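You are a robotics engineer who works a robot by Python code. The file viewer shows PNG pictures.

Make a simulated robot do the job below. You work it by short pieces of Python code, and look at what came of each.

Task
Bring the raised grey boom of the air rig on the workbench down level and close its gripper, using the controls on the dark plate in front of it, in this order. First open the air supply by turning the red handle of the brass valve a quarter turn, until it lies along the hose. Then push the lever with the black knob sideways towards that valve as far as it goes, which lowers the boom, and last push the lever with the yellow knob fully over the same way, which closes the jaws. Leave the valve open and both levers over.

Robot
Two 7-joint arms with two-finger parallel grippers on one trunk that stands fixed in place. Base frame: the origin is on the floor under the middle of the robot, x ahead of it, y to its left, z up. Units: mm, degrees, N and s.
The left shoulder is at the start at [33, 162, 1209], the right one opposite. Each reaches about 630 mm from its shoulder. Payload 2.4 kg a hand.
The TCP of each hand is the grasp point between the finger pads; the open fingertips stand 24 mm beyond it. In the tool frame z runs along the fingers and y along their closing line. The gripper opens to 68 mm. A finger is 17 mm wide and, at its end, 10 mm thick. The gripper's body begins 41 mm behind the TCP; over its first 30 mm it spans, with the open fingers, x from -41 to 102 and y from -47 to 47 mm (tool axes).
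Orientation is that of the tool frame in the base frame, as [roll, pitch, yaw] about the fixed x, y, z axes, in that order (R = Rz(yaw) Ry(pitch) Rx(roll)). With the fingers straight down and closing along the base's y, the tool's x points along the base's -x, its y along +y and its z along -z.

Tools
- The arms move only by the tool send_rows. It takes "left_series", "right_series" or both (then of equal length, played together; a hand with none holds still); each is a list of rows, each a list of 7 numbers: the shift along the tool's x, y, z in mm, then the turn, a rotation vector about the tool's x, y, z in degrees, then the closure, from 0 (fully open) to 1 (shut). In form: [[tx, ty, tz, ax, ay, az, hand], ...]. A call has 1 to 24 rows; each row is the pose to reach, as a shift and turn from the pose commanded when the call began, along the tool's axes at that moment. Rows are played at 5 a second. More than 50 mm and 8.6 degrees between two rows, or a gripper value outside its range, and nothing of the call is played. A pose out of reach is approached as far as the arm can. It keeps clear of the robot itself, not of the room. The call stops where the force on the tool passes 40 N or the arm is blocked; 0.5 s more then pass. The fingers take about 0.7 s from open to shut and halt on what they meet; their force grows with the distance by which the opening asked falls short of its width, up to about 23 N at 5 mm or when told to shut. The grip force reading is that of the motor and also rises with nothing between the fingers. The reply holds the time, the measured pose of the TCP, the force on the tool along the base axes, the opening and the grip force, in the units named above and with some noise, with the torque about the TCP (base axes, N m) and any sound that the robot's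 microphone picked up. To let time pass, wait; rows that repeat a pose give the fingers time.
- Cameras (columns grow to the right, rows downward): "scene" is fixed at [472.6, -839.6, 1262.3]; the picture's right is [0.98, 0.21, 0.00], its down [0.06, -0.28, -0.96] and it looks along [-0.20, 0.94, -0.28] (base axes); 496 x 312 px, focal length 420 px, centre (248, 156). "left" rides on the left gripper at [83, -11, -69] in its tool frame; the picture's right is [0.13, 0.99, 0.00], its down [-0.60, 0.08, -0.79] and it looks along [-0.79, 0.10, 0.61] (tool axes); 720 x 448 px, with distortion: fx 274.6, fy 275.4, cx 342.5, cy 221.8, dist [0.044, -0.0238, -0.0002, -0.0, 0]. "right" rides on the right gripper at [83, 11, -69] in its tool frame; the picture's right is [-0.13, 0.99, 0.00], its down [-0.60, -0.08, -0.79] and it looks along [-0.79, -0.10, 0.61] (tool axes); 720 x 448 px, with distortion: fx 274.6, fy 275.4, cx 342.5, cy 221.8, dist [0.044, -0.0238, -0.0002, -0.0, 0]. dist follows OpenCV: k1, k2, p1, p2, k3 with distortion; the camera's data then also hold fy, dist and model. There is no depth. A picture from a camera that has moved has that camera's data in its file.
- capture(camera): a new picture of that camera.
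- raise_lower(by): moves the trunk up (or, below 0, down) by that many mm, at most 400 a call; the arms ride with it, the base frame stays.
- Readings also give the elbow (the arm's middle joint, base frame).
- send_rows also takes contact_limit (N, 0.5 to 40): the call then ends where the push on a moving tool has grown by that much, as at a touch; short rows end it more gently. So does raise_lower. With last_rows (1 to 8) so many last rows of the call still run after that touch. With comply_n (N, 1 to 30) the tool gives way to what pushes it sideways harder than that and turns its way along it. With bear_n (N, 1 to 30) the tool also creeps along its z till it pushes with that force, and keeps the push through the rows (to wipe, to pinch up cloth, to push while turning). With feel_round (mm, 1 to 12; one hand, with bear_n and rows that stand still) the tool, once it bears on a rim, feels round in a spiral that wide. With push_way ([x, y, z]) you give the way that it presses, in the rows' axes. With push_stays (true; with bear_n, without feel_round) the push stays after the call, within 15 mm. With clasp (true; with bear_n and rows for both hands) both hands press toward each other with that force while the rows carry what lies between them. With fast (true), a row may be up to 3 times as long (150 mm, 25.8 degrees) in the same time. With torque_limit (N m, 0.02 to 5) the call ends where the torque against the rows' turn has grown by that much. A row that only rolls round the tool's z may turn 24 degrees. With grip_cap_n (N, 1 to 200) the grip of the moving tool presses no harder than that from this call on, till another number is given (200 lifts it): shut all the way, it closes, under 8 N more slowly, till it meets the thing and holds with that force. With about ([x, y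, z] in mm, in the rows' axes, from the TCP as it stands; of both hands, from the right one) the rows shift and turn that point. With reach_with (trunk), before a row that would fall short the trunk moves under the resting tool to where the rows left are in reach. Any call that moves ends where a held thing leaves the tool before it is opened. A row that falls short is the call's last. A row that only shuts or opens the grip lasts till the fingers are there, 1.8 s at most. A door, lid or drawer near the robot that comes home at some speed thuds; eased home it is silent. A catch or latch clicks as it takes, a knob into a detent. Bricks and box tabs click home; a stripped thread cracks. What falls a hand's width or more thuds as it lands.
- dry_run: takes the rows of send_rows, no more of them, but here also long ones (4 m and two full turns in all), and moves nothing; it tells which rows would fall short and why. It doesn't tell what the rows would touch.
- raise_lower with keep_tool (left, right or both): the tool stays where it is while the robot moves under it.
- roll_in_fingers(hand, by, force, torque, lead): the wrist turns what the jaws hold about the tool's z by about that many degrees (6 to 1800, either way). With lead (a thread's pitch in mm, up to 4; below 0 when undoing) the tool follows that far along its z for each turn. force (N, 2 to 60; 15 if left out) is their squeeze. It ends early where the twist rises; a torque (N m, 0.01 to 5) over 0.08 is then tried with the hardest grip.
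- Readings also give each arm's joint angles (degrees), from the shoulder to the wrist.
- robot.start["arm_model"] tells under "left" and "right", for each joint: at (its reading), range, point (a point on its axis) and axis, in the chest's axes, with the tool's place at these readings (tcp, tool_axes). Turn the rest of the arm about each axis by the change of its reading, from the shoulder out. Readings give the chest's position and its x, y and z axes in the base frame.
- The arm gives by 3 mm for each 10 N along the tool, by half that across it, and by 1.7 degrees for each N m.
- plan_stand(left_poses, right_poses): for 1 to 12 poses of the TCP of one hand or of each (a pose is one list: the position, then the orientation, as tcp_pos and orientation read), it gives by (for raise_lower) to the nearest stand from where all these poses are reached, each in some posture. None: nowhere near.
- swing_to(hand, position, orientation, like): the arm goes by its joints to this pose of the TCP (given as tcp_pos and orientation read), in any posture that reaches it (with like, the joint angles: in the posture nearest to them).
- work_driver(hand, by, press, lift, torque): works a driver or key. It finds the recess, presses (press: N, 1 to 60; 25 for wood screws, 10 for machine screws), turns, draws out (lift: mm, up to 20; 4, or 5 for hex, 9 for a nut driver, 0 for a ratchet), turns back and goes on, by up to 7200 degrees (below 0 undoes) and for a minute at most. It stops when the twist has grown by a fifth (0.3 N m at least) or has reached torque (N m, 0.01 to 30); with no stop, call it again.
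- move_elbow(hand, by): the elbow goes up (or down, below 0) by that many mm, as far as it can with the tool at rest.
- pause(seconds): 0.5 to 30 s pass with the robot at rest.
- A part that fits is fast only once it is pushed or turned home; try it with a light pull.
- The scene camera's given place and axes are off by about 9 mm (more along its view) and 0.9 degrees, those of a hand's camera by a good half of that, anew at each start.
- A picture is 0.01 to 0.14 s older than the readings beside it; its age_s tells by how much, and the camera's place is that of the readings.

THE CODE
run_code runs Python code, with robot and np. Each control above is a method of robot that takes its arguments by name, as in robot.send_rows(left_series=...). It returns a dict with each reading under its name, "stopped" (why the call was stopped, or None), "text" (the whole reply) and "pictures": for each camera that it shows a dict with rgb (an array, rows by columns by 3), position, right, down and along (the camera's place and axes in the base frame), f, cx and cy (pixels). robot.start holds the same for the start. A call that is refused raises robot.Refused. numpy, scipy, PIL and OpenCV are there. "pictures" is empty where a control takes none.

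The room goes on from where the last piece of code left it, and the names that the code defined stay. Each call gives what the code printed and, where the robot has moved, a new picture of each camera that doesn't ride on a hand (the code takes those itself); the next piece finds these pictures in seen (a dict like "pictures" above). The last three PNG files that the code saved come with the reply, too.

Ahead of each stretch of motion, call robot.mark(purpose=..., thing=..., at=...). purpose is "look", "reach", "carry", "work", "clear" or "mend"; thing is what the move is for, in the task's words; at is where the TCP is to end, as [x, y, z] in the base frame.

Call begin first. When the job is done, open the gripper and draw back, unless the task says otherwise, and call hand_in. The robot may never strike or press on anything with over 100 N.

Request:
begin()

```text
The code runs in /workdir/runs/start0.
t: 0.0
left_tcp_pos: [327.7, 5.2, 1256.7]
left_orientation: [179.9, -0.1, -180.0]
left_force: [0.1, 0.0, 0.4]
left_ft_torque: [0.0, -0.03, -0.02]
left_opening: 68.1
left_grip_force: 0.0
left_joint angles: [119.2, 12.5, -73.8, 77.7, 112.4, -115.2, 73.9]
left_elbow: [245.2, 190.7, 1322.5]
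right_tcp_pos: [293.9, -293.0, 1196.4]
right_orientation: [180.0, -0.1, -179.9]
right_force: [0.4, 0.7, 0.3]
right_ft_torque: [0.0, -0.03, 0.02]
right_opening: 68.0
right_grip_force: 0.1
right_joint angles: [126.8, 72.5, -92.9, 103.9, 107.7, -115.5, 35.1]
right_elbow: [118.4, -381.7, 1262.3]
trunk travel left (down, up): [-423.0, 427.0]
chest position: [19.9, -2.2, 1209.4]
chest axes: [[0.9983, 0.0001, -0.0584], [0.0, 1.0, 0.0019], [0.0584, -0.0019, 0.9983]]
at 0 s; pictures: scene
```

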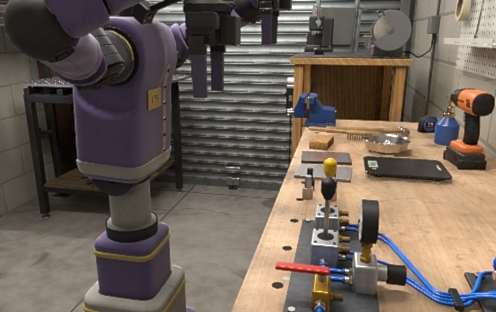

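```python
from PIL import Image
import cv2
print(robot.start.keys())
pics={}
for c in ['scene','left','right']:
    r=robot.capture(camera=c)
    p=r['pictures'][c]; pics[c]=p
    print(c,{k:v for k,v in p.items() if k!='rgb'})
    im=Image.fromarray(p['rgb']); 
    s=3 if c=='scene' else 2
    im.resize((im.width*s,im.height*s),Image.LANCZOS).save(c+'.png')
print(robot.start['arm_model'])
```

```text
dict_keys(['stopped', 'text', 't', 'left_tcp_pos', 'left_orientation', 'left_force', 'left_ft_torque', 'left_opening', 'left_grip_force', 'left_joint angles', 'left_elbow', 'right_tcp_pos', 'right_orientation', 'right_force', 'right_ft_torque', 'right_opening', 'right_grip_force', 'right_joint angles', 'right_elbow', 'trunk travel left (down, up)', 'chest position', 'chest axes', 'pictures', 'arm_model'])
scene {'position': array([ 472.6, -839.6, 1262.3]), 'right': array([0.9776, 0.2103, 0.    ]), 'down': array([ 0.0595, -0.2767, -0.9591]), 'along': array([-0.2017,  0.9377, -0.2831]), 'f': 420.4, 'cx': 248.0, 'cy': 156.0, 'age_s': 0.09}
left {'position': array([ 244.1,   -4.6, 1325.3]), 'right': array([-0.1294,  0.9916,  0.0017]), 'down': array([0.6048, 0.0775, 0.7926]), 'along': array([ 0.7858,  0.1036, -0.6098]), 'f': 274.6, 'cx': 342.5, 'cy': 221.8, 'fy': 275.4, 'dist': array([ 0.044 , -0.0238, -0.0002, -0.    ,  0.    ]), 'model': 'radial', 'age_s': 0.075}
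right {'position': array([ 211.3, -282.5, 1263.9]), 'right': array([ 0.1289,  0.9917, -0.0013]), 'down': array([ 0.604 , -0.0774,  0.7933]), 'along': array([ 0.7865, -0.103 , -0.6089]), 'f': 274.6, 'cx': 342.5, 'cy': 221.8, 'fy': 275.4, 'dist': array([ 0.044 , -0.0238, -0.0002, -0.    ,  0.    ]), 'model': 'radial', 'age_s': 0.08}
{'left': {'at': [119.22, 12.53, -73.76, 77.72, 112.35, -115.16, 73.94], 'range': [[-66.0, 170.0], [-23.0, 147.0], [-147.0, 147.0], [2.0, 144.0], [-164.0, 164.0], [-115.0, 115.0], [-172.0, 172.0]], 'point': [[14.8, 103.4, -0.1], [14.8, 164.5, -0.2], [75.8, 180.1, 34.2], [219.2, 192.1, 123.7], [256.6, 141.5, 165.2], [290.1, 11.0, 231.6], [293.5, 10.9, 176.7]], 'axis': [[-0.0001, -1.0, 0.0019], [-0.4918, 0.0017, 0.8707], [-0.85, -0.2178, -0.4797], [0.525, -0.2746, -0.8056], [-0.2236, 0.8688, -0.4418], [-0.9592, -0.2767, -0.0587], [-0.0618, 0.0024, 0.9981]], 'slides': [False, False, False, False, False, False, False], 'tcp': [300.4, 10.6, 65.9], 'tool_axes': [[-0.9981, -0.0001, -0.0618], [0.0001, 1.0, -0.0024], [0.0618, -0.0024, -0.9981]]}, 'right': {'at': [126.76, 72.46, -92.92, 103.88, 107.72, -115.47, 35.08], 'range': [[-66.0, 170.0], [-23.0, 147.0], [-147.0, 147.0], [2.0, 144.0], [-164.0, 164.0], [-115.0, 115.0], [-172.0, 172.0]], 'point': [[14.8, -98.8, 0.3], [14.8, -160.0, 0.4], [32.0, -228.4, 13.6], [93.0, -380.1, 58.2], [154.3, -365.5, 99.6], [261.0, -287.2, 170.5], [264.4, -287.5, 115.6]], 'axis': [[-0.0001, -1.0, 0.0019], [0.6018, -0.0016, -0.7986], [0.2406, -0.9532, 0.1832], [-0.5623, 0.0169, 0.8267], [0.7103, 0.5217, 0.4725], [0.5744, -0.8176, 0.0393], [0.0618, -0.0045, -0.9981]], 'slides': [False, False, False, False, False, False, False], 'tcp': [271.2, -288.0, 4.8], 'tool_axes': [[-0.9981, -0.0012, -0.0617], [-0.0009, 1.0, -0.0046],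 [0.0618, -0.0045, -0.9981]]}}
at 0 s; pictures: scene.png, left.png, right.png
```

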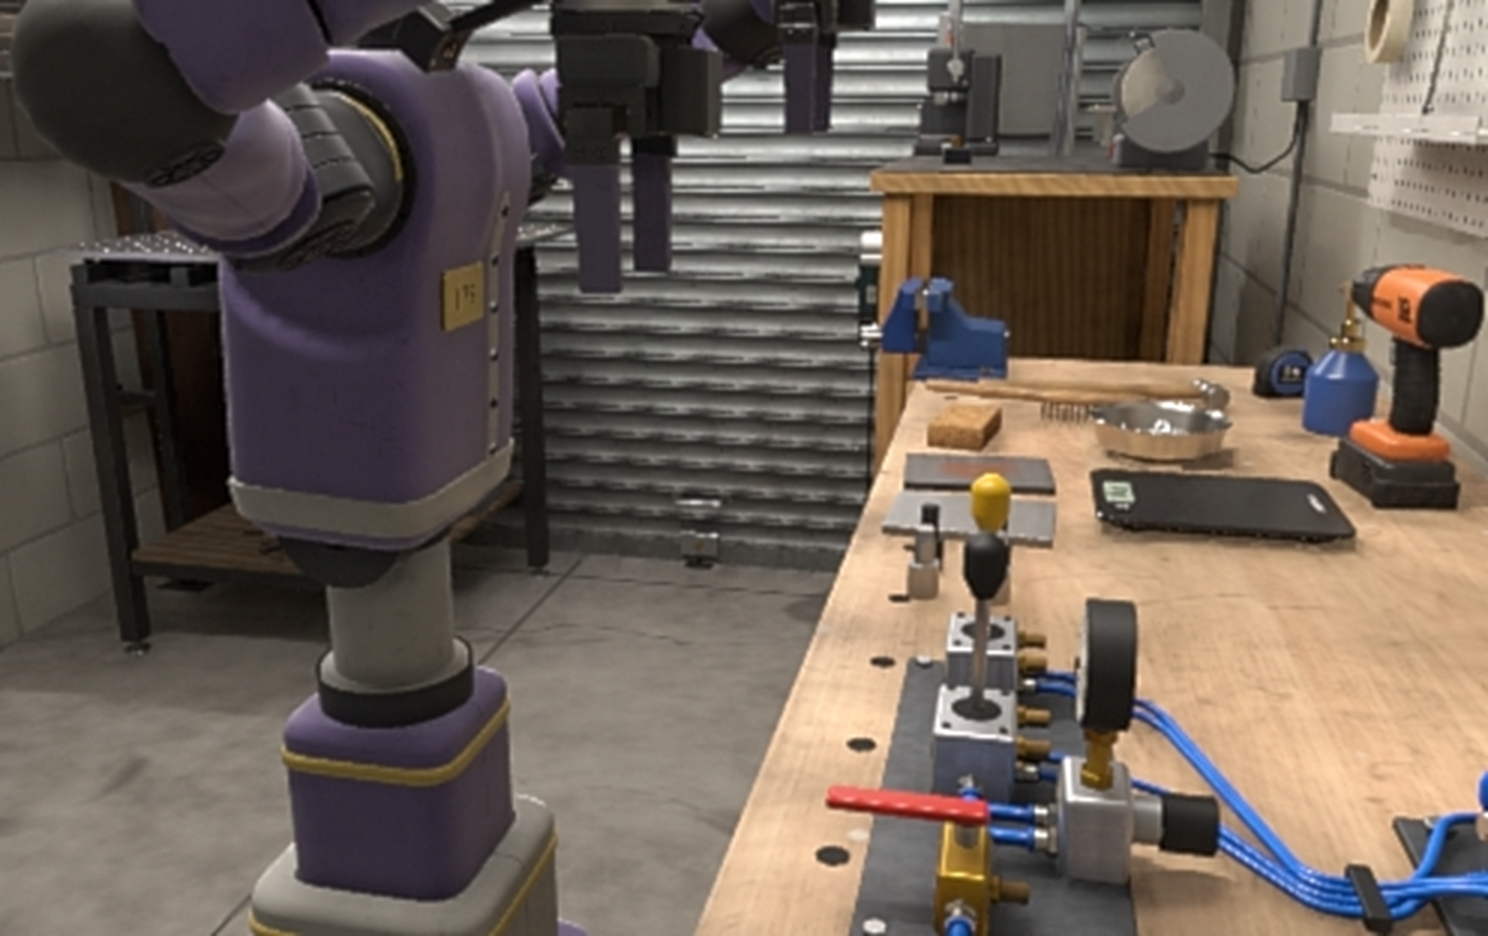

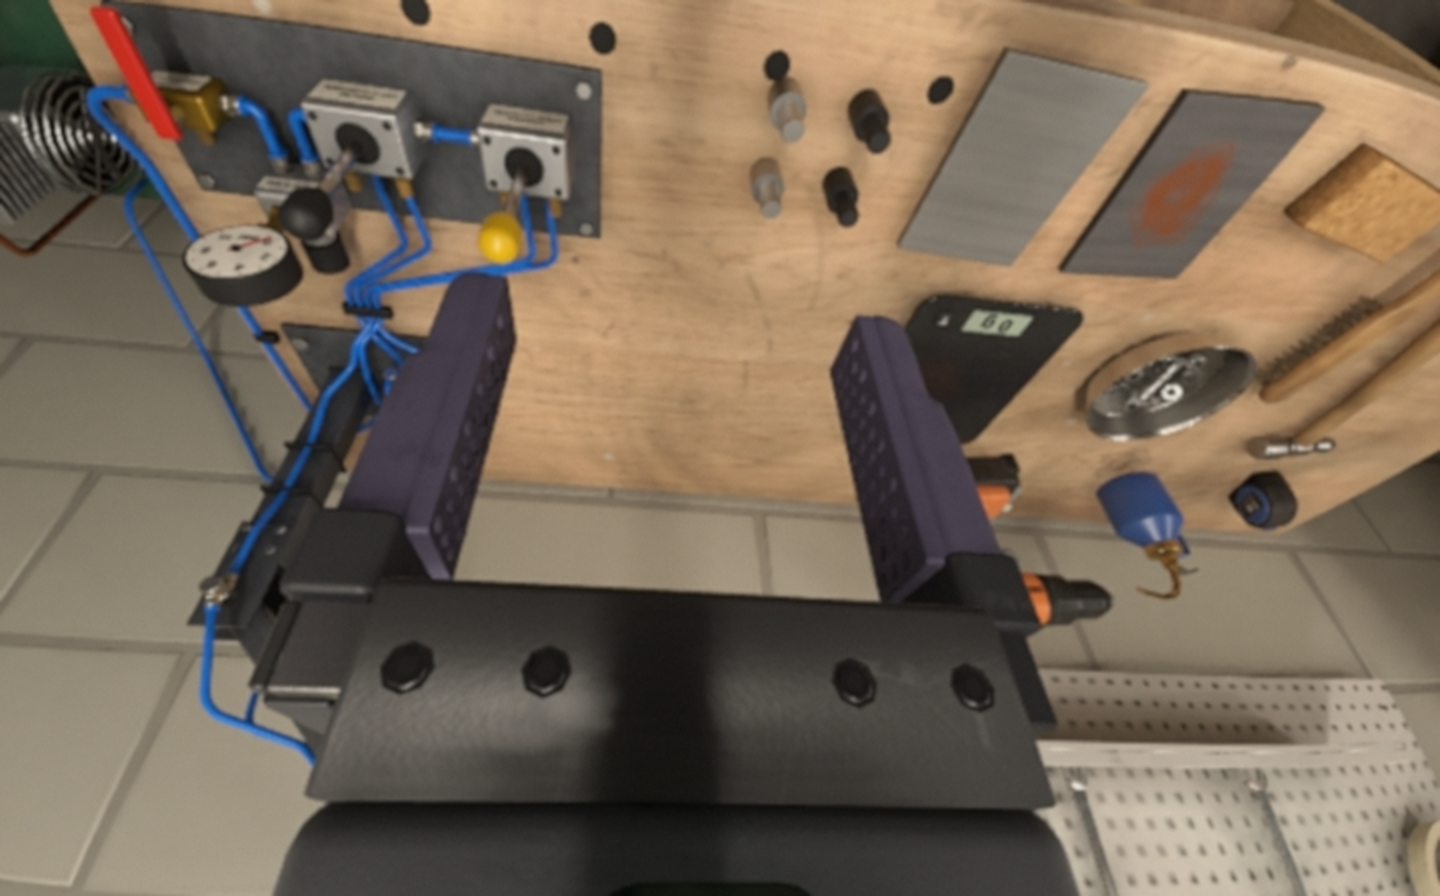

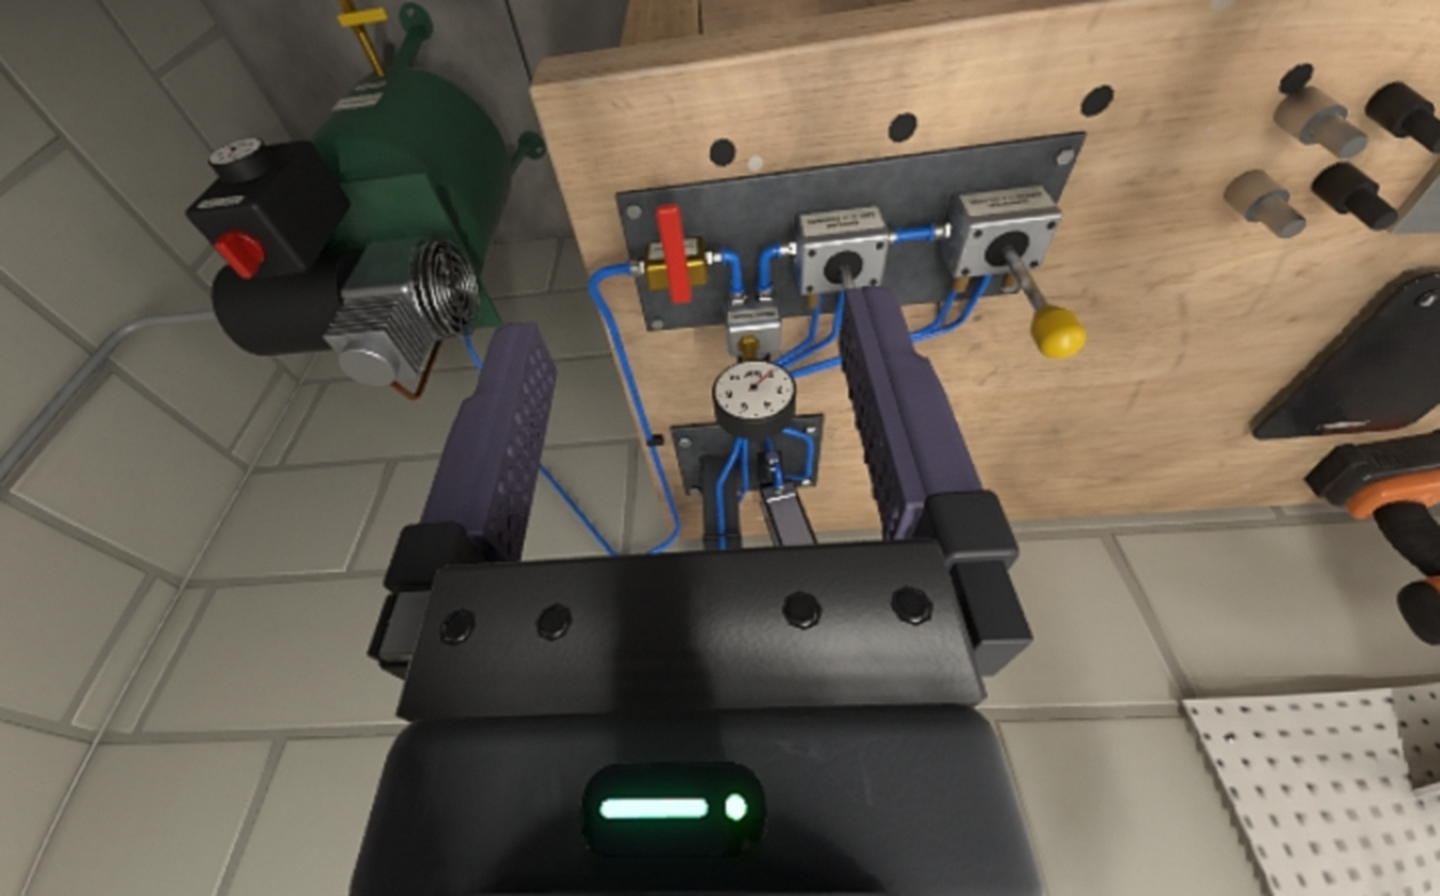

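```python
def crop(p,box,s,name,grid=True,step=10):
    x0,y0,x1,y1=box
    a=p['rgb'][y0:y1,x0:x1]
    a=cv2.resize(a,None,fx=s,fy=s,interpolation=cv2.INTER_CUBIC).copy()
    if grid:
        for x in range((x0//step+1)*step,x1,step):
            X=int((x-x0+0.5)*s); cv2.line(a,(X,0),(X,8),(0,255,0),1); 
            if x%(2*step)==0: cv2.putText(a,str(x),(X-12,20),0,0.4,(0,255,0),1)
        for y in range((y0//step+1)*step,y1,step):
            Y=int((y-y0+0.5)*s); cv2.line(a,(0,Y),(8,Y),(0,255,0),1); cv2.putText(a,str(y),(10,Y+4),0,0.4,(0,255,0),1)
    Image.fromarray(a).save(name)
crop(pics['scene'],(260,140,420,312),7,'a.png')
crop(pics['left'],(30,0,310,160),5,'b.png')
crop(pics['right'],(290,50,560,230),5,'c.png')
```

```text
at 0 s; pictures: a.png, b.png, c.png
```

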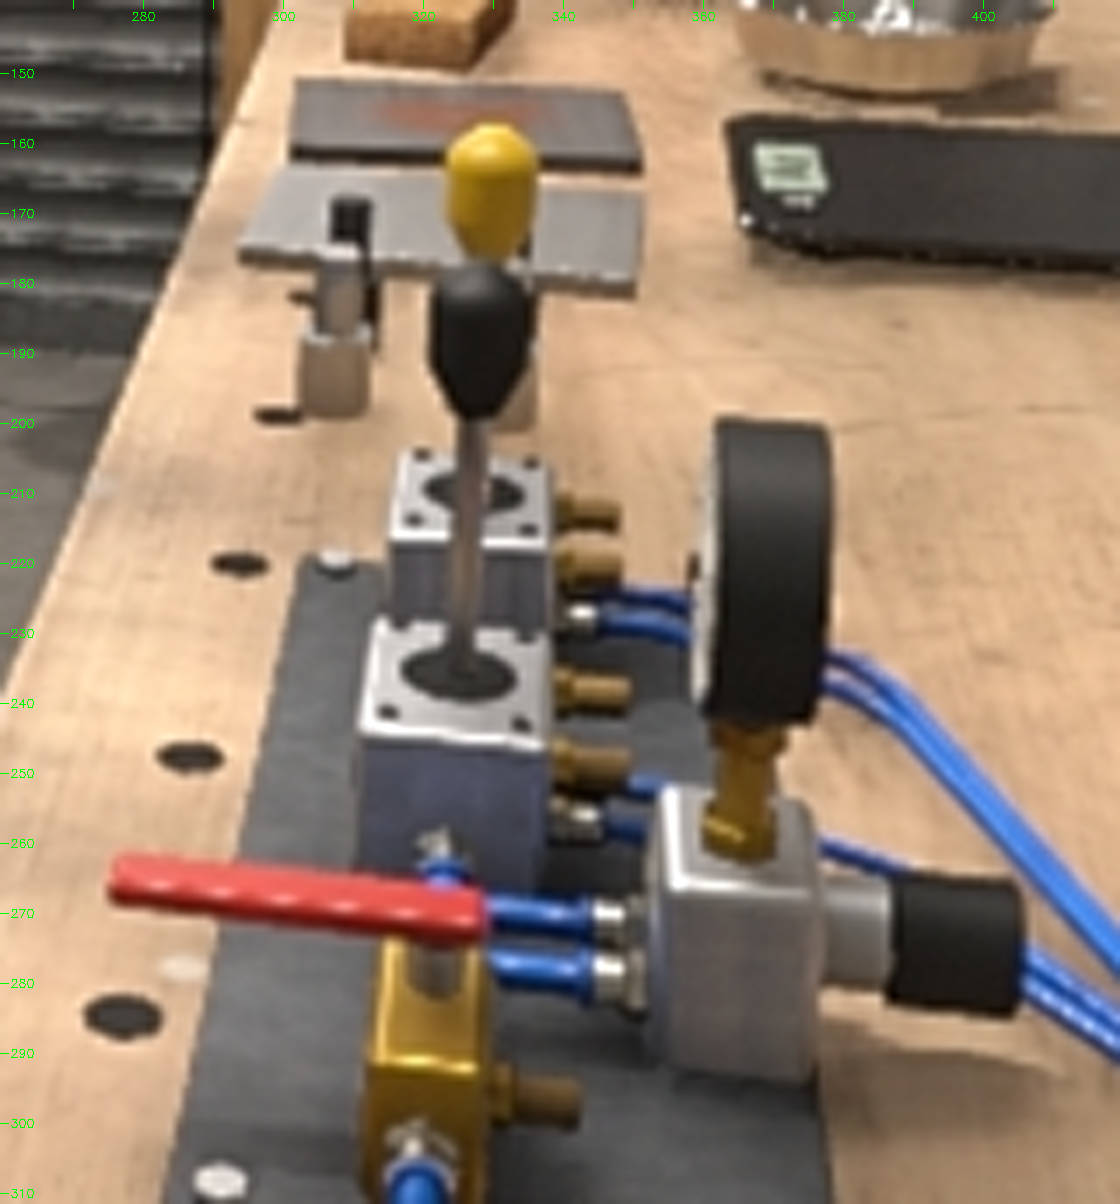

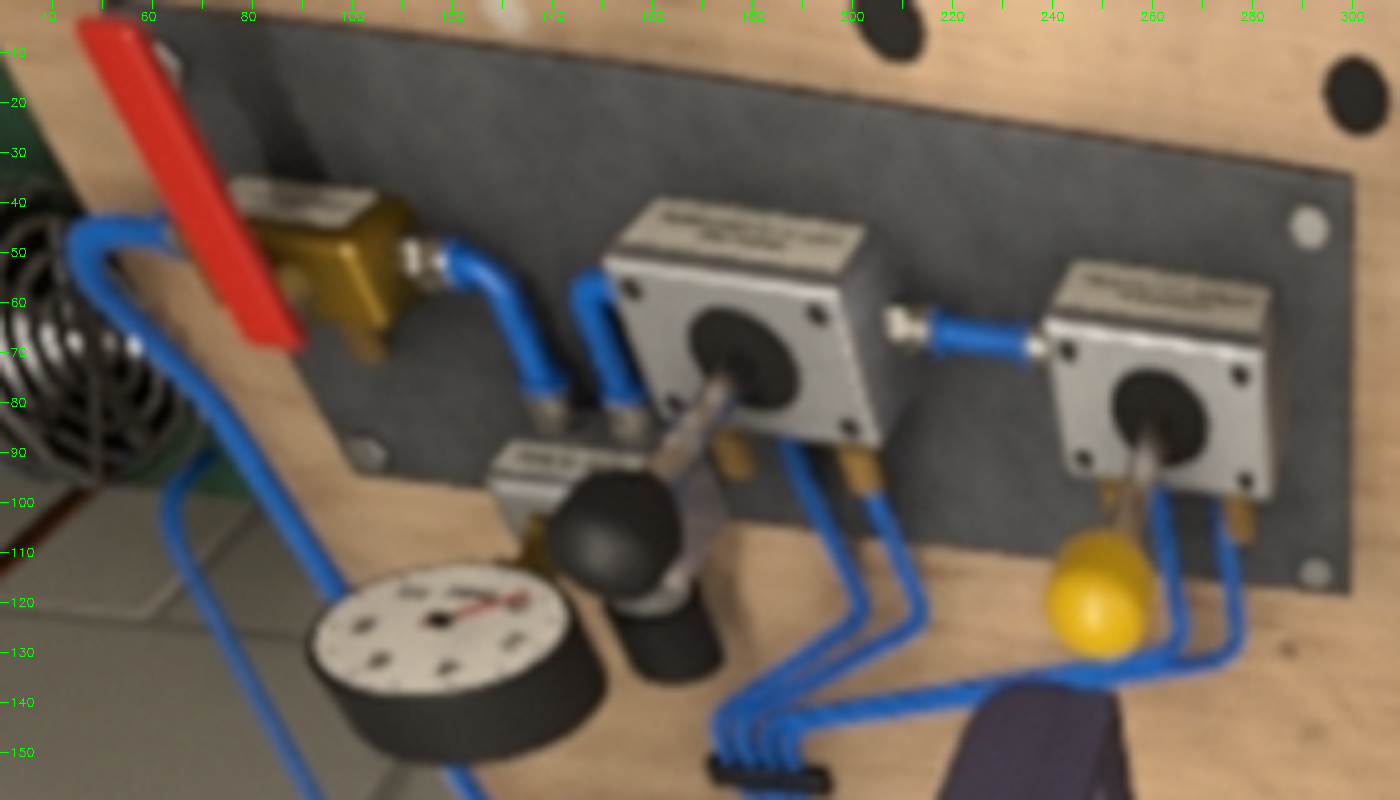

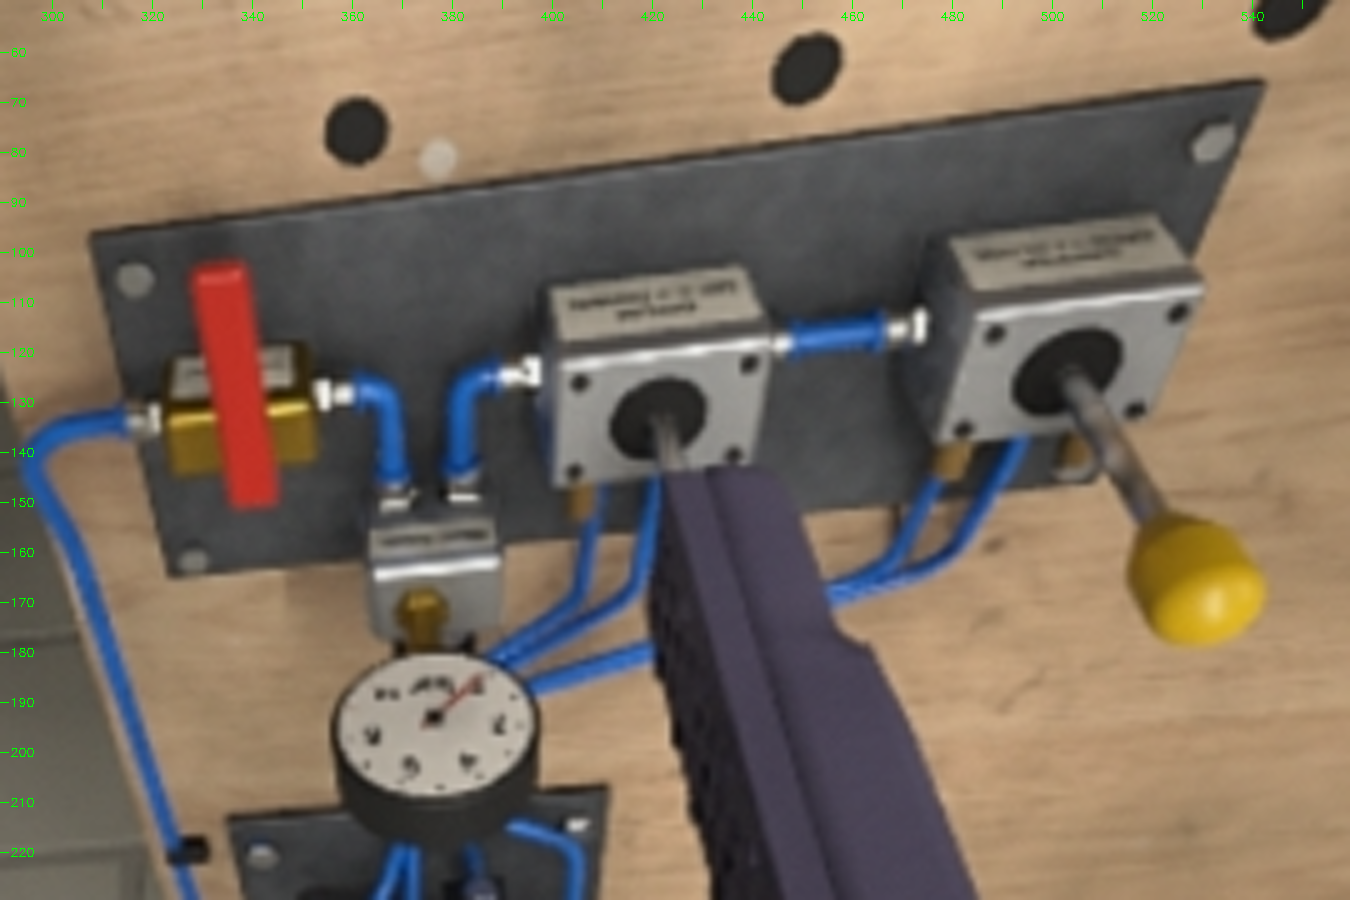

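```python
from scipy.spatial.transform import Rotation as Rot
from scipy.optimize import least_squares
np.set_printoptions(precision=1,suppress=True)
def K(p): return np.array([[p['f'],0,p['cx']],[0,p.get('fy',p['f']),p['cy']],[0,0,1.]])
def D(p): return np.array(p.get('dist',np.zeros(5)),float)
def Rc(p): return np.array([p['right'],p['down'],p['along']],float).T
def ray(p,uv):
    n=cv2.undistortPoints(np.array([[uv]],float),K(p),D(p))[0,0]
    d=Rc(p)@np.array([n[0],n[1],1]); return np.array(p['position'],float),d/np.linalg.norm(d)
def proj(p,X):
    q=(np.atleast_2d(X)-p['position'])@Rc(p)
    return cv2.projectPoints(q.astype(float),np.zeros(3),np.zeros(3),K(p),D(p))[0][:,0]
def tri(obs):
    A=np.zeros((3,3));b=np.zeros(3)
    for p,uv in obs:
        o,d=ray(p,uv);M=np.eye(3)-np.outer(d,d);A+=M;b+=M@o
    X=np.linalg.solve(A,b)
    return X,[proj(p,X)[0]-uv for p,uv in obs]
def onz(p,uv,z):
    o,d=ray(p,uv);return o+d*(z-o[2])/d[2]
S=lambda X,Y:('scene',np.array([260+X/7-.5,140+Y/7-.5]))
L=lambda X,Y:('left',np.array([30+X/5-.5,Y/5-.5]))
Rr=lambda X,Y:('right',np.array([290+X/5-.5,50+Y/5-.5]))
F={
'ybase':[S(474,492),L(1160,417),Rr(1067,372)],
'bbase':[S(458,675),L(744,359),Rr(658,418)],
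'yknob':[S(492,175),L(1099,598),Rr(1198,584)],
'bknob':[S(480,320),L(615,537)],
'htip':[S(112,868),L(106,20),Rr(219,266)],
'hend':[S(487,905),L(277,347),Rr(254,507)],
'bolt_nl':[S(335,561),L(1309,227),Rr(1213,143)],
'bolt_nr':[S(220,1180),Rr(134,279)],
'bolt_fr':[L(366,455),Rr(192,561)],
'hole1':[S(122,1016),Rr(356,131)],
'hole2':[S(189,757),L(891,24),Rr(807,68)],
'hole3':[S(240,564),L(1357,95),('right',np.array([1097/2-.5,100/2-.5]))],
'hole4':[S(278,415),('left',np.array([777/2-.5,65/2-.5])),('right',np.array([1296/2-.5,78/2-.5]))],
'gauge':[S(692,570),L(440,620),Rr(434,716)],
'corner':[S(298,560),L(1352,174),Rr(1265,79)],
'b1':[S(387,711),L(630,288),Rr(580,382)],
'b2':[S(521,723),L(672,404),Rr(574,472)],
'y1':[S(413,520),L(1067,349),Rr(994,333)],
'y2':[S(528,529),L(1083,459),Rr(963,429)],
'y3':[S(422,455),L(1240,375),Rr(1178,313)],
'y4':[S(531,463),L(1246,482),Rr(1135,410)],
}
for k,o in F.items():
    X,e=tri([(pics[c],uv) for c,uv in o]);print(k,X,np.array(e).ravel())
def adj(p,v):
    q=dict(p);R=Rot.from_rotvec(np.radians(v[3:6])).as_matrix()@Rc(p)
    q['position']=p['position']+v[:3];q['right'],q['down'],q['along']=R.T;return q
names=list(F);cams=['scene','left','right']
X0=np.array([tri([(pics[c],uv) for c,uv in F[k]])[0] for k in names])
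def res(v):
    P={c:adj(pics[c],v[6*i:6*i+6]) for i,c in enumerate(cams)}
    X=v[18:].reshape(-1,3);r=[]
    for k,x in zip(names,X):
        for c,uv in F[k]: r+=list((proj(P[c],x)[0]-uv)/(1.5 if 'knob' in k or k[0]=='h' and 'hole' not in k else 0.4))
    r+=list(v[:18]/np.array([6,6,6,.55,.55,.55]+[3,3,3,.35,.35,.35]*2))
    return np.array(r)
s=least_squares(res,np.r_[np.zeros(18),X0.ravel()])
print(s.cost,s.x[:18].reshape(3,6))
W=dict(zip(names,s.x[18:].reshape(-1,3)))
for k in W: print(k,W[k])
PA={c:adj(pics[c],s.x[6*i:6*i+6]) for i,c in enumerate(cams)}
```

```text
ybase [456.6 -93.2 933.1] [-4.6  3.4 -0.2  6.1  3.   1.7]
bbase [ 455.6 -202.   934.2] [-5.8  3.2  1.4  6.5  1.8  2. ]
yknob [ 456.7  -93.3 1020.8] [-4.7  4.7 -0.4  5.9  3.9  3.9]
bknob [ 456.9 -199.6 1023.8] [-5.4  2.6  2.9  8.6]
htip [ 389.9 -315.5  943.6] [-6.8  1.9  3.9  8.2  1.6  1.5]
hend [ 464.  -317.2  943.4] [-7.7  3.4  3.2  7.   1.2  2.2]
bolt_nl [418.7 -55.4 893. ] [-3.9  2.6 -0.7  6.7  3.7  0.4]
bolt_nr [ 421.2 -345.   895.6] [-3.8  2.   2.1  4. ]
bolt_fr [ 514.3 -347.2  896.2] [-0.2  1.   0.1 -0.9]
hole1 [ 392.7 -279.5  886.6] [-3.2  1.6  1.8  4. ]
hole2 [ 389.2 -161.9  884.8] [-4.7  2.2  0.6  7.7  2.9  0.5]
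hole3 [389.6 -43.4 883.5] [-4.1  2.6 -1.1  7.8  4.8  0.2]
hole4 [390.2  76.3 882.1] [-3.3  2.7 -2.6  7.4  6.6 -0.2]
gauge [ 502.4 -271.3  997.1] [-6.5  4.1  2.4  5.1  0.7  3.2]
corner [406.9 -44.3 886.7] [-4.   2.7 -1.   7.3  4.4  0.3]
b1 [ 440.3 -224.5  935.3] [-6.   2.9  1.9  6.8  1.7  1.9]
b2 [ 470.3 -224.8  935.2] [-6.2  3.3  1.8  6.2  1.3  2.2]
y1 [ 441.3 -116.1  933.8] [-4.8  3.3 -0.1  6.6  3.2  1.6]
y2 [ 471.2 -116.3  933.8] [-4.8  3.5 -0.1  5.7  2.7  1.9]
y3 [442.  -70.4 933.2] [-4.3  3.2 -0.6  6.3  3.6  1.4]
y4 [471.9 -70.5 933. ] [-4.2  3.5 -0.5  5.4  3.2  1.8]
12.071400427280093 [[-8.1 -1.7 -8.4 -0.3 -0.  -0.1]
 [ 4.8  0.8 -3.3  0.1 -0.3  0.2]
 [-2.8 -0.4  5.4 -0.1  0.1  0.4]]
ybase [457.5 -90.5 926. ]
bbase [ 457.1 -200.8  927. ]
yknob [ 457.   -90.3 1015.1]
bknob [ 457.1 -199.9 1015.8]
htip [ 391.9 -317.4  935.6]
hend [ 466.1 -317.9  936.6]
bolt_nl [419.4 -52.3 884.9]
bolt_nr [ 418.9 -348.2  888.5]
bolt_fr [ 525.4 -348.9  886.7]
hole1 [ 390.2 -281.   877.7]
hole2 [ 390.5 -160.6  875.8]
hole3 [390.  -40.3 874.5]
hole4 [390.1  81.1 873.1]
gauge [ 504.1 -270.3  991.5]
corner [407.5 -41.2 878.1]
b1 [ 441.9 -223.8  927.9]
b2 [ 471.9 -223.9  928.2]
y1 [ 442.3 -113.8  926.4]
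y2 [ 472.4 -113.8  926.8]
y3 [442.7 -67.4 926. ]
y4 [472.7 -67.4 926.2]
at 0 s; pictures: none, as the robot has not moved
```

```python
groups=[['hole1','hole2','hole3','hole4'],['ybase','bbase'],['b1','b2','y1','y2','y3','y4'],['bolt_nl','bolt_nr','bolt_fr'],['htip','hend']]
def res2(v):
    r=list(res(v));X=dict(zip(names,v[18:].reshape(-1,3)))
    for g in groups:
        z=np.array([X[k][2] for k in g]);r+=list((z-z.mean())/0.2)
    return np.array(r)
s=least_squares(res2,s.x)
print(s.cost,s.x[:18].reshape(3,6))
W=dict(zip(names,s.x[18:].reshape(-1,3)))
for k in W: print(k,W[k])
PA={c:adj(pics[c],s.x[6*i:6*i+6]) for i,c in enumerate(cams)}
def RM(o): return Rot.from_euler('xyz',o,degrees=True).as_matrix()
st=robot.start
for h in ['right','left']:
    T=np.array(st[h+'_tcp_pos']);R=RM(st[h+'_orientation'])
    for y in (-44,34):
        pts=np.array([T+R@np.array([x,y,24]) for x in (8.5,-8.5)])
        print(h,y,proj(pics['scene'],pts).ravel(),proj(PA['scene'],pts).ravel())
    for y in (-34,34):
        pts=np.array([T+R@np.array([x,y,24]) for x in (8.5,-8.5)])
        print(h,'own',y,proj(pics[h],pts).ravel(),proj(PA[h],pts).ravel())
crop(pics['scene'],(120,0,300,110),7,'a.png')
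a=np.mean([robot.capture(camera='right')['pictures']['right']['rgb'].astype(float) for i in range(4)],0).astype(np.uint8)
Image.fromarray(a[85:160,300:540][::-1,::-1]).resize((1440,450),Image.LANCZOS).save('b.png')
print(robot.plan_stand(right_poses=[[412,-318,1000,180,0,180],[412,-318,940,180,0,180],[425,-350,940,180,0,-135],[457,-363,940,180,0,-90],[457,-363,1060,180,0,-90],[457,-170,1020,180,0,-90],[457,-60,1020,180,0,-90],[457,-60,1070,180,0,-90]]))
```

```text
14.663574858894652 [[ -7.7  -1.8 -12.2   0.2  -0.1   0.1]
 [  5.4   0.4  -3.1   0.2  -0.2   0.2]
 [ -3.5   0.1   6.2   0.2   0.    0.4]]
ybase [455.6 -89.7 929.9]
bbase [ 455.6 -199.4  929.9]
yknob [ 455.2  -89.8 1018.3]
bknob [ 455.5 -198.4 1018.1]
htip [ 390.9 -315.6  937.8]
hend [ 465.1 -316.2  937.8]
bolt_nl [417.7 -51.9 889.7]
bolt_nr [ 418.1 -345.9  889.7]
bolt_fr [ 523.2 -346.3  889.7]
hole1 [ 389.3 -278.8  879.4]
hole2 [ 389.2 -159.2  879.4]
hole3 [388.5 -39.9 879.4]
hole4 [388.2  79.8 879.4]
gauge [ 502.7 -268.8  993.4]
corner [405.8 -40.8 883. ]
b1 [ 440.6 -222.2  930.4]
b2 [ 470.6 -222.4  930.5]
y1 [ 440.5 -112.9  930.4]
y2 [ 470.5 -112.8  930.4]
y3 [440.8 -66.9 930.4]
y4 [470.6 -66.9 930.4]
right -44 [187.2 105.7 200.  106.2] [193.9  97.6 206.8  98.1]
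right 34 [205.8  96.8 217.1  97.2] [211.9  89.9 223.3  90.3]
right own -34 [262.3 164.9 275.2 192.2] [265.2 161.8 277.  188.3]
right own 34 [424.2 148.  420.2 178.7] [418.5 146.1 415.  175.5]
left -44 [257.8  48.4 266.7  48.5] [262.9  43.5 271.9  43.5]
left 34 [265.   46.9 273.1  47. ] [269.8  42.6 278.   42.7]
left own -34 [259.7 148.4 263.9 178.8] [254.2 140.4 259.1 173.3]
left own 34 [419.8 165.2 407.4 192.2] [423.6 158.8 410.  187.8]
{'stopped': None, 'text': 'by: None', 'by': None, 'pictures': {}}
at 0 s; pictures: scene, a.png, b.png
```

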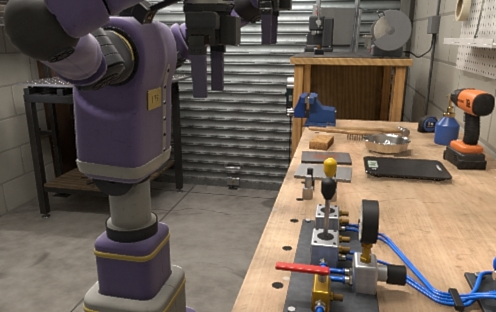

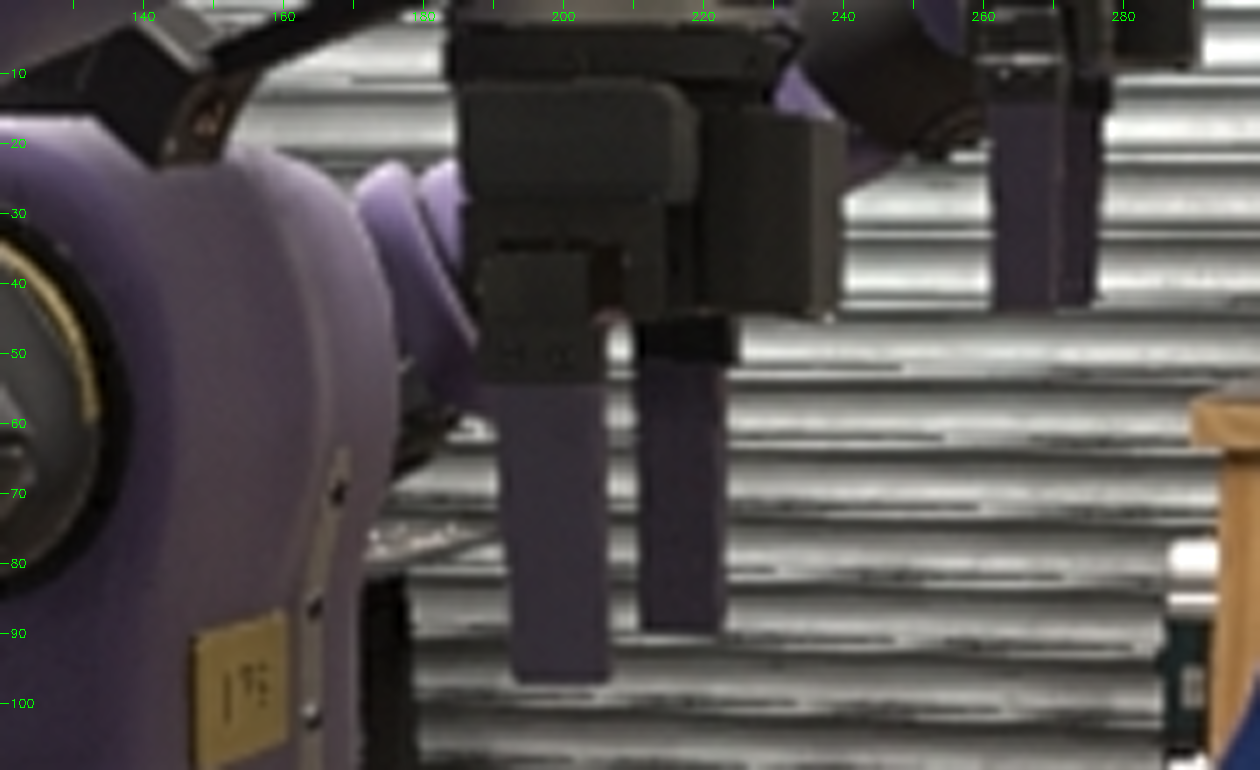

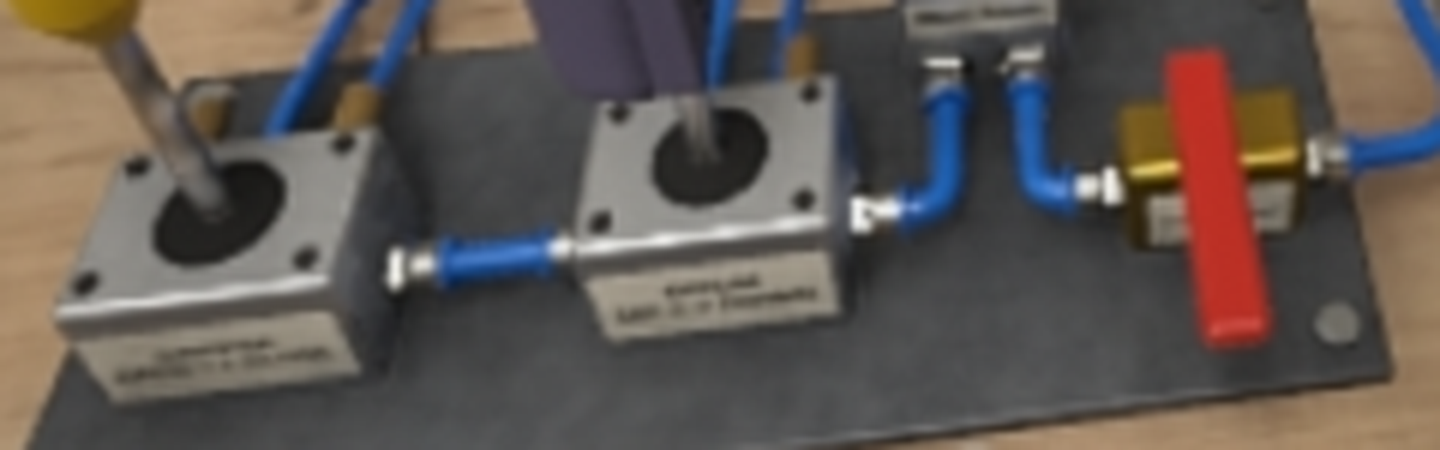

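```python
last=robot.start
def cur(h='right'):
    return np.array(last[h+'_tcp_pos'],float),RM(last[h+'_orientation'])
def rows_for(poses,T,R):
    out=[]
    for p,Q,g in poses:
        out.append([float(v) for v in list(R.T@(np.array(p,float)-T))+list(np.degrees(Rot.from_matrix(R.T@Q).as_rotvec()))+[g]])
    return out
DOWN=RM([180,0,180])
Rz=lambda a:Rot.from_euler('z',a,degrees=True).as_matrix()
Ry=lambda a:Rot.from_euler('y',a,degrees=True).as_matrix()
Rx=lambda a:Rot.from_euler('x',a,degrees=True).as_matrix()
piv=np.array([455.6,-316.1,0])
T,R=cur()
for lean in (0,15,30):
    Q=Ry(-lean)@DOWN
    print('lean',lean,Q[:,2]*100)
    g0=np.array([-45,0,934.])-Q[:,2]*12
    poses=[(piv+g0-Q[:,2]*70,Q,0.4),(piv+g0,Q,0.4)]+[(piv+Rz(a)@g0,Rz(a)@Q,1) for a in (30,60,90)]
    r=robot.dry_run(right_series=rows_for(poses,T,R));print(r['text'])
print(r.keys())
```

```text
lean 0 [   0.    0. -100.]
right hand would fall short: row 5 (row 5: the arm is stretched; short by 13.0 mm and 16.0 degrees; the last pose is in reach with the trunk moved by -50.0 mm; with reach_with the robot looks for a place from which the rows are in reach)
lean 15 [ 25.9   0.  -96.6]
right hand would fall short: row 5 (row 5: the arm is stretched; short by 20.0 mm and 22.0 degrees; no clear posture reaches the last pose from here; it does with the tool turned by [-21.0, -20.0, -5.0] degrees about the base axes; with reach_with the robot looks for a place from which the rows are in reach)
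lean 30 [ 50.    0.  -86.6]
right hand would fall short: row 5 (row 5: the arm is stretched; short by 26.0 mm and 29.0 degrees; no clear posture reaches the last pose from here; with reach_with the robot looks for a place from which the rows are in reach)
dict_keys(['stopped', 'text', 'right hand would fall short', 'pictures'])
at 0 s; pictures: scene
```

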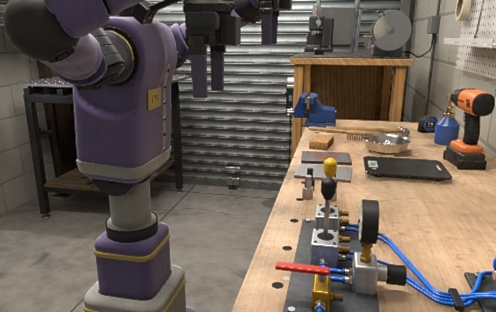

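```python
eul=lambda Q:[float(v) for v in Rot.from_matrix(Q).as_euler('xyz',degrees=True)]
pl=lambda p,Q:[float(v) for v in p]+eul(Q)
for rad in (35,45):
  for lean in (0,-10,-20):
    Q=Ry(-lean)@DOWN
    g0=np.array([-rad,0,934.])-Q[:,2]*12
    poses=[(piv+g0-Q[:,2]*70,Q,0.4),(piv+g0,Q,0.4)]+[(piv+Rz(a)@g0,Rz(a)@Q,1) for a in (30,60,93)]+[(piv+Rz(90)@g0+[0,0,40],Rz(90)@Q,0.5)]
    r=robot.dry_run(right_series=rows_for(poses,T,R));print(rad,lean,r['text'])
    print('   ',robot.plan_stand(right_poses=[pl(p,Q) for p,Q,g in poses])['text'])
for yaw in (0,45,90):
  for lean in (0,20,35):
    Q=Ry(-lean)@Rz(yaw)@DOWN
    poses=[(np.array([455.6,y,z])-Q[:,2]*5,Q,1) for y,z in ((-160,1075),(-160,1015),(-225,1010),(-50,1075),(-50,1015),(-115,1010))]
    print(yaw,lean,robot.plan_stand(right_poses=[pl(p,Q) for p,Q,g in poses])['text'])
m=robot.start['arm_model']['right']
def fk(q):
    Rm=np.eye(3);t=np.zeros(3);pts=[]
    for i in range(7):
        a=np.array(m['axis'][i]);p=np.array(m['point'][i]);pts.append(Rm@p+t)
        Ri=Rot.from_rotvec(a/np.linalg.norm(a)*np.radians(q[i]-m['at'][i])).as_matrix()
        t=Rm@(p-Ri@p)+t;Rm=Rm@Ri
    return Rm@np.array(m['tcp'])+t,Rm@np.array(m['tool_axes']).T,pts
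for e in (2,10,20,30,40,60):
    q=list(m['at']);q[3]=e;pts=fk(q)[2];print(e,np.linalg.norm(pts[5]-pts[1]))
```

```text
35 0 right hand would fall short: row 5 (row 5: the arm is stretched; short by 10.0 mm and 14.0 degrees; another posture of the arm reaches the last pose; with reach_with the robot looks for a place from which the rows are in reach)
    by: None
35 -10 every row is in reach
    by: None
35 -20 right hand would fall short: row 1, 2, 3, 4 (row 1: the arm is stretched; short by 36.0 mm and 3.0 degrees; another posture of the arm reaches the last pose; with reach_with the robot looks for a place from which the rows are in reach)
    by: None
45 0 right hand would fall short: row 5, 6 (row 5: the arm is stretched; short by 14.0 mm and 16.0 degrees; the last pose is in reach with the trunk moved by -50.0 mm; with reach_with the robot looks for a place from which the rows are in reach)
    by: None
45 -10 every row is in reach
    by: None
45 -20 right hand would fall short: row 1, 2, 3, 4 (row 1: the arm is stretched; short by 27.0 mm and 2.0 degrees; another posture of the arm reaches the last pose; with reach_with the robot looks for a place from which the rows are in reach)
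    by: None
0 0 by: 0.0
0 20 by: 0.0
0 35 by: 100.0
45 0 by: 0.0
45 20 by: 0.0
45 35 by: 100.0
90 0 by: 0.0
90 20 by: 0.0
90 35 by: 100.0
2 460.90348399908885
10 462.8744245808541
20 462.17173653590095
30 457.95713737438405
40 450.26285665025523
60 424.69687163776746
at 0 s; pictures: scene
```

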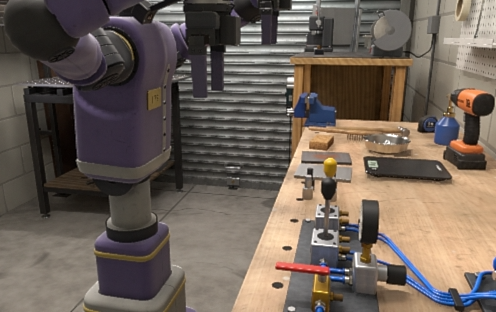

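```python
for uv in [(671,427),(823,415),(720,460),(770,470)]:
    print(onz(PA['right'],np.array(uv)/2,884))
def onx(p,uv,x):
    o,d=ray(p,uv);return o+d*(x-o[0])/d[0]
xp=onz(PA['right'],np.array((720,460))/2,884)[0]
for uv in [(330,400),(290,480),(220,590),(195,622),(215,720),(315,760),(650,590),(850,600)]:
    print(uv,onx(PA['left'],np.array(uv)/2,xp))
# handle size
for uv in [Rr(193,280),Rr(247,275),Rr(229,509),Rr(280,505)]: print(onz(PA['right'],uv[1],938))
def ony(p,uv,y):
    o,d=ray(p,uv);return o+d*(y-o[1])/d[1]
print('handle far top',ony(PA['scene'],S(300,868)[1],-309.5),'near bottom',ony(PA['scene'],S(300,922)[1],-322.5),'stem',ony(PA['scene'],S(440,985)[1],-316),'hose',ony(PA['scene'],S(418,1185)[1],-350))
for rad,side,lean in ((45,10,0),(45,10,-5),(42,8,-5)):
    Q=Rx(-side)@Ry(-lean)@DOWN
    g0=np.array([-rad,0,935.])-Q[:,2]*11
    poses=[(piv+g0-Q[:,2]*50,Q,0.4),(piv+g0,Q,0.4)]+[(piv+Rz(a)@g0,Rz(a)@Q,1) for a in (30,60,95)]+[(piv+Rz(90)@g0+[0,0,40],Rz(90)@Q,0.5)]
    r=robot.dry_run(right_series=rows_for(poses,T,R));print(rad,side,lean,Q[:,2]*100,r['text'],[round(np.linalg.norm(p-Q[:,2]*166-[35,-162,1209])) for p,Q,g in poses])
```

```text
[ 674.1 -354.7  884. ]
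[ 674.5 -189.2  884. ]
[ 743.1 -305.3  884. ]
[ 771.6 -245.8  884. ]
(330, 400) [ 743.1 -320.6  921.2]
(290, 480) [ 743.1 -319.3 1023.6]
(220, 590) [ 743.1 -329.  1134.1]
(195, 622) [ 743.1 -334.9 1161.2]
(215, 720) [ 743.1 -287.  1232. ]
(315, 760) [ 743.1 -208.6 1256.9]
(650, 590) [ 743.1   29.8 1117.8]
(850, 600) [ 743.1  224.9 1117.5]
[ 393.5 -323.1  938. ]
[ 393.8 -309.2  938. ]
[ 465.  -324.2  938. ]
[ 465.5 -309.   938. ]
handle far top [ 428.5 -309.5  938.7] near bottom [ 429.8 -322.5  934.4] stem [ 457.6 -316.   919.9] hose [ 456.2 -350.   897.6]
45 10 0 [  0.  -17.4 -98.5] every row is in reach [396, 408, 408, 424, 454, 442]
45 10 -5 [ -8.7 -17.3 -98.1] every row is in reach [415, 422, 418, 425, 446, 435]
42 8 -5 [ -8.7 -13.9 -98.6] every row is in reach [420, 427, 424, 431, 449, 439]
at 0 s; pictures: scene
```

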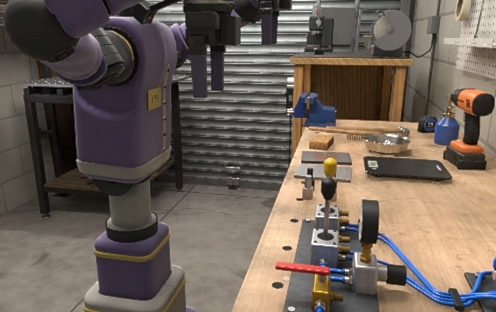

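```python
from scipy.spatial.transform import Slerp
cmd={'T':T.copy(),'R':R.copy(),'g':0.0}
def ease(n): 
    t=np.arange(1,n+1)/n; return (1-np.cos(np.pi*t))/2
def line(p0,Q0,g0,p1,Q1,g1,n):
    sl=Slerp([0,1],Rot.from_matrix([Q0,Q1]))
    return [(p0+(p1-p0)*u,sl(min(u,1)).as_matrix(),g0+(g1-g0)*u) for u in ease(n)]
def send(poses,**kw):
    global last
    last=robot.send_rows(right_series=rows_for(poses,cmd['T'],cmd['R']),**kw)
    print(last['text'])
    if last['stopped'] or 'comply_n' in kw:
        cmd['T'],cmd['R']=cur()
    else:
        cmd['T'],cmd['R']=np.array(poses[-1][0],float),poses[-1][1]
    cmd['g']=poses[-1][2]
    return last
def snap(c,s=2):
    p=robot.capture(camera=c)['pictures'][c]
    im=Image.fromarray(p['rgb']);im.resize((im.width*s,im.height*s),Image.LANCZOS).save(c+'.png');return p
piv=np.array([455.8,-316.3,0])
Qg=Rx(-10)@Ry(4)@DOWN
g0=np.array([-45,0,935.5])-Qg[:,2]*11
pre=piv+g0-Qg[:,2]*45
robot.mark(purpose='reach',thing='red handle of the brass valve',at=[float(v) for v in piv+g0])
send(line(cmd['T'],cmd['R'],0,pre,Qg,0.35,9))
p1=snap('right');s1=snap('scene',3);l1=snap('left')
```

```text
t: 2.9
left_tcp_pos: [328.1, 5.5, 1256.4]
left_orientation: [179.9, -0.1, -180.0]
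left_force: [0.0, -0.2, -0.2]
left_ft_torque: [0.0, 0.0, 0.01]
left_opening: 68.1
left_grip_force: 0.1
left_joint angles: [119.1, 12.6, -73.8, 78.1, 112.4, -115.1, 74.2]
left_elbow: [245.2, 190.7, 1322.5]
right_tcp_pos: [415.1, -304.7, 988.8]
right_orientation: [-170.0, -3.7, 179.3]
right_force: [0.0, -0.3, -0.4]
right_ft_torque: [0.03, 0.03, 0.0]
right_opening: 44.3
right_grip_force: 0.0
right_joint angles: [94.1, 48.9, -105.7, 70.4, 87.5, -83.1, 22.6]
right_elbow: [207.8, -326.7, 1207.3]
right joints allow a turn about the tool's z of: [150.0, -190.0]
trunk travel left (down, up): [-423.0, 427.0]
chest position: [20.3, -1.4, 1210.1]
chest axes: [[0.9983, 0.0001, -0.0589], [0.0, 1.0, 0.0016], [0.0589, -0.0016, 0.9983]]
at 3 s; pictures: scene, right.png, scene.png, left.png
```

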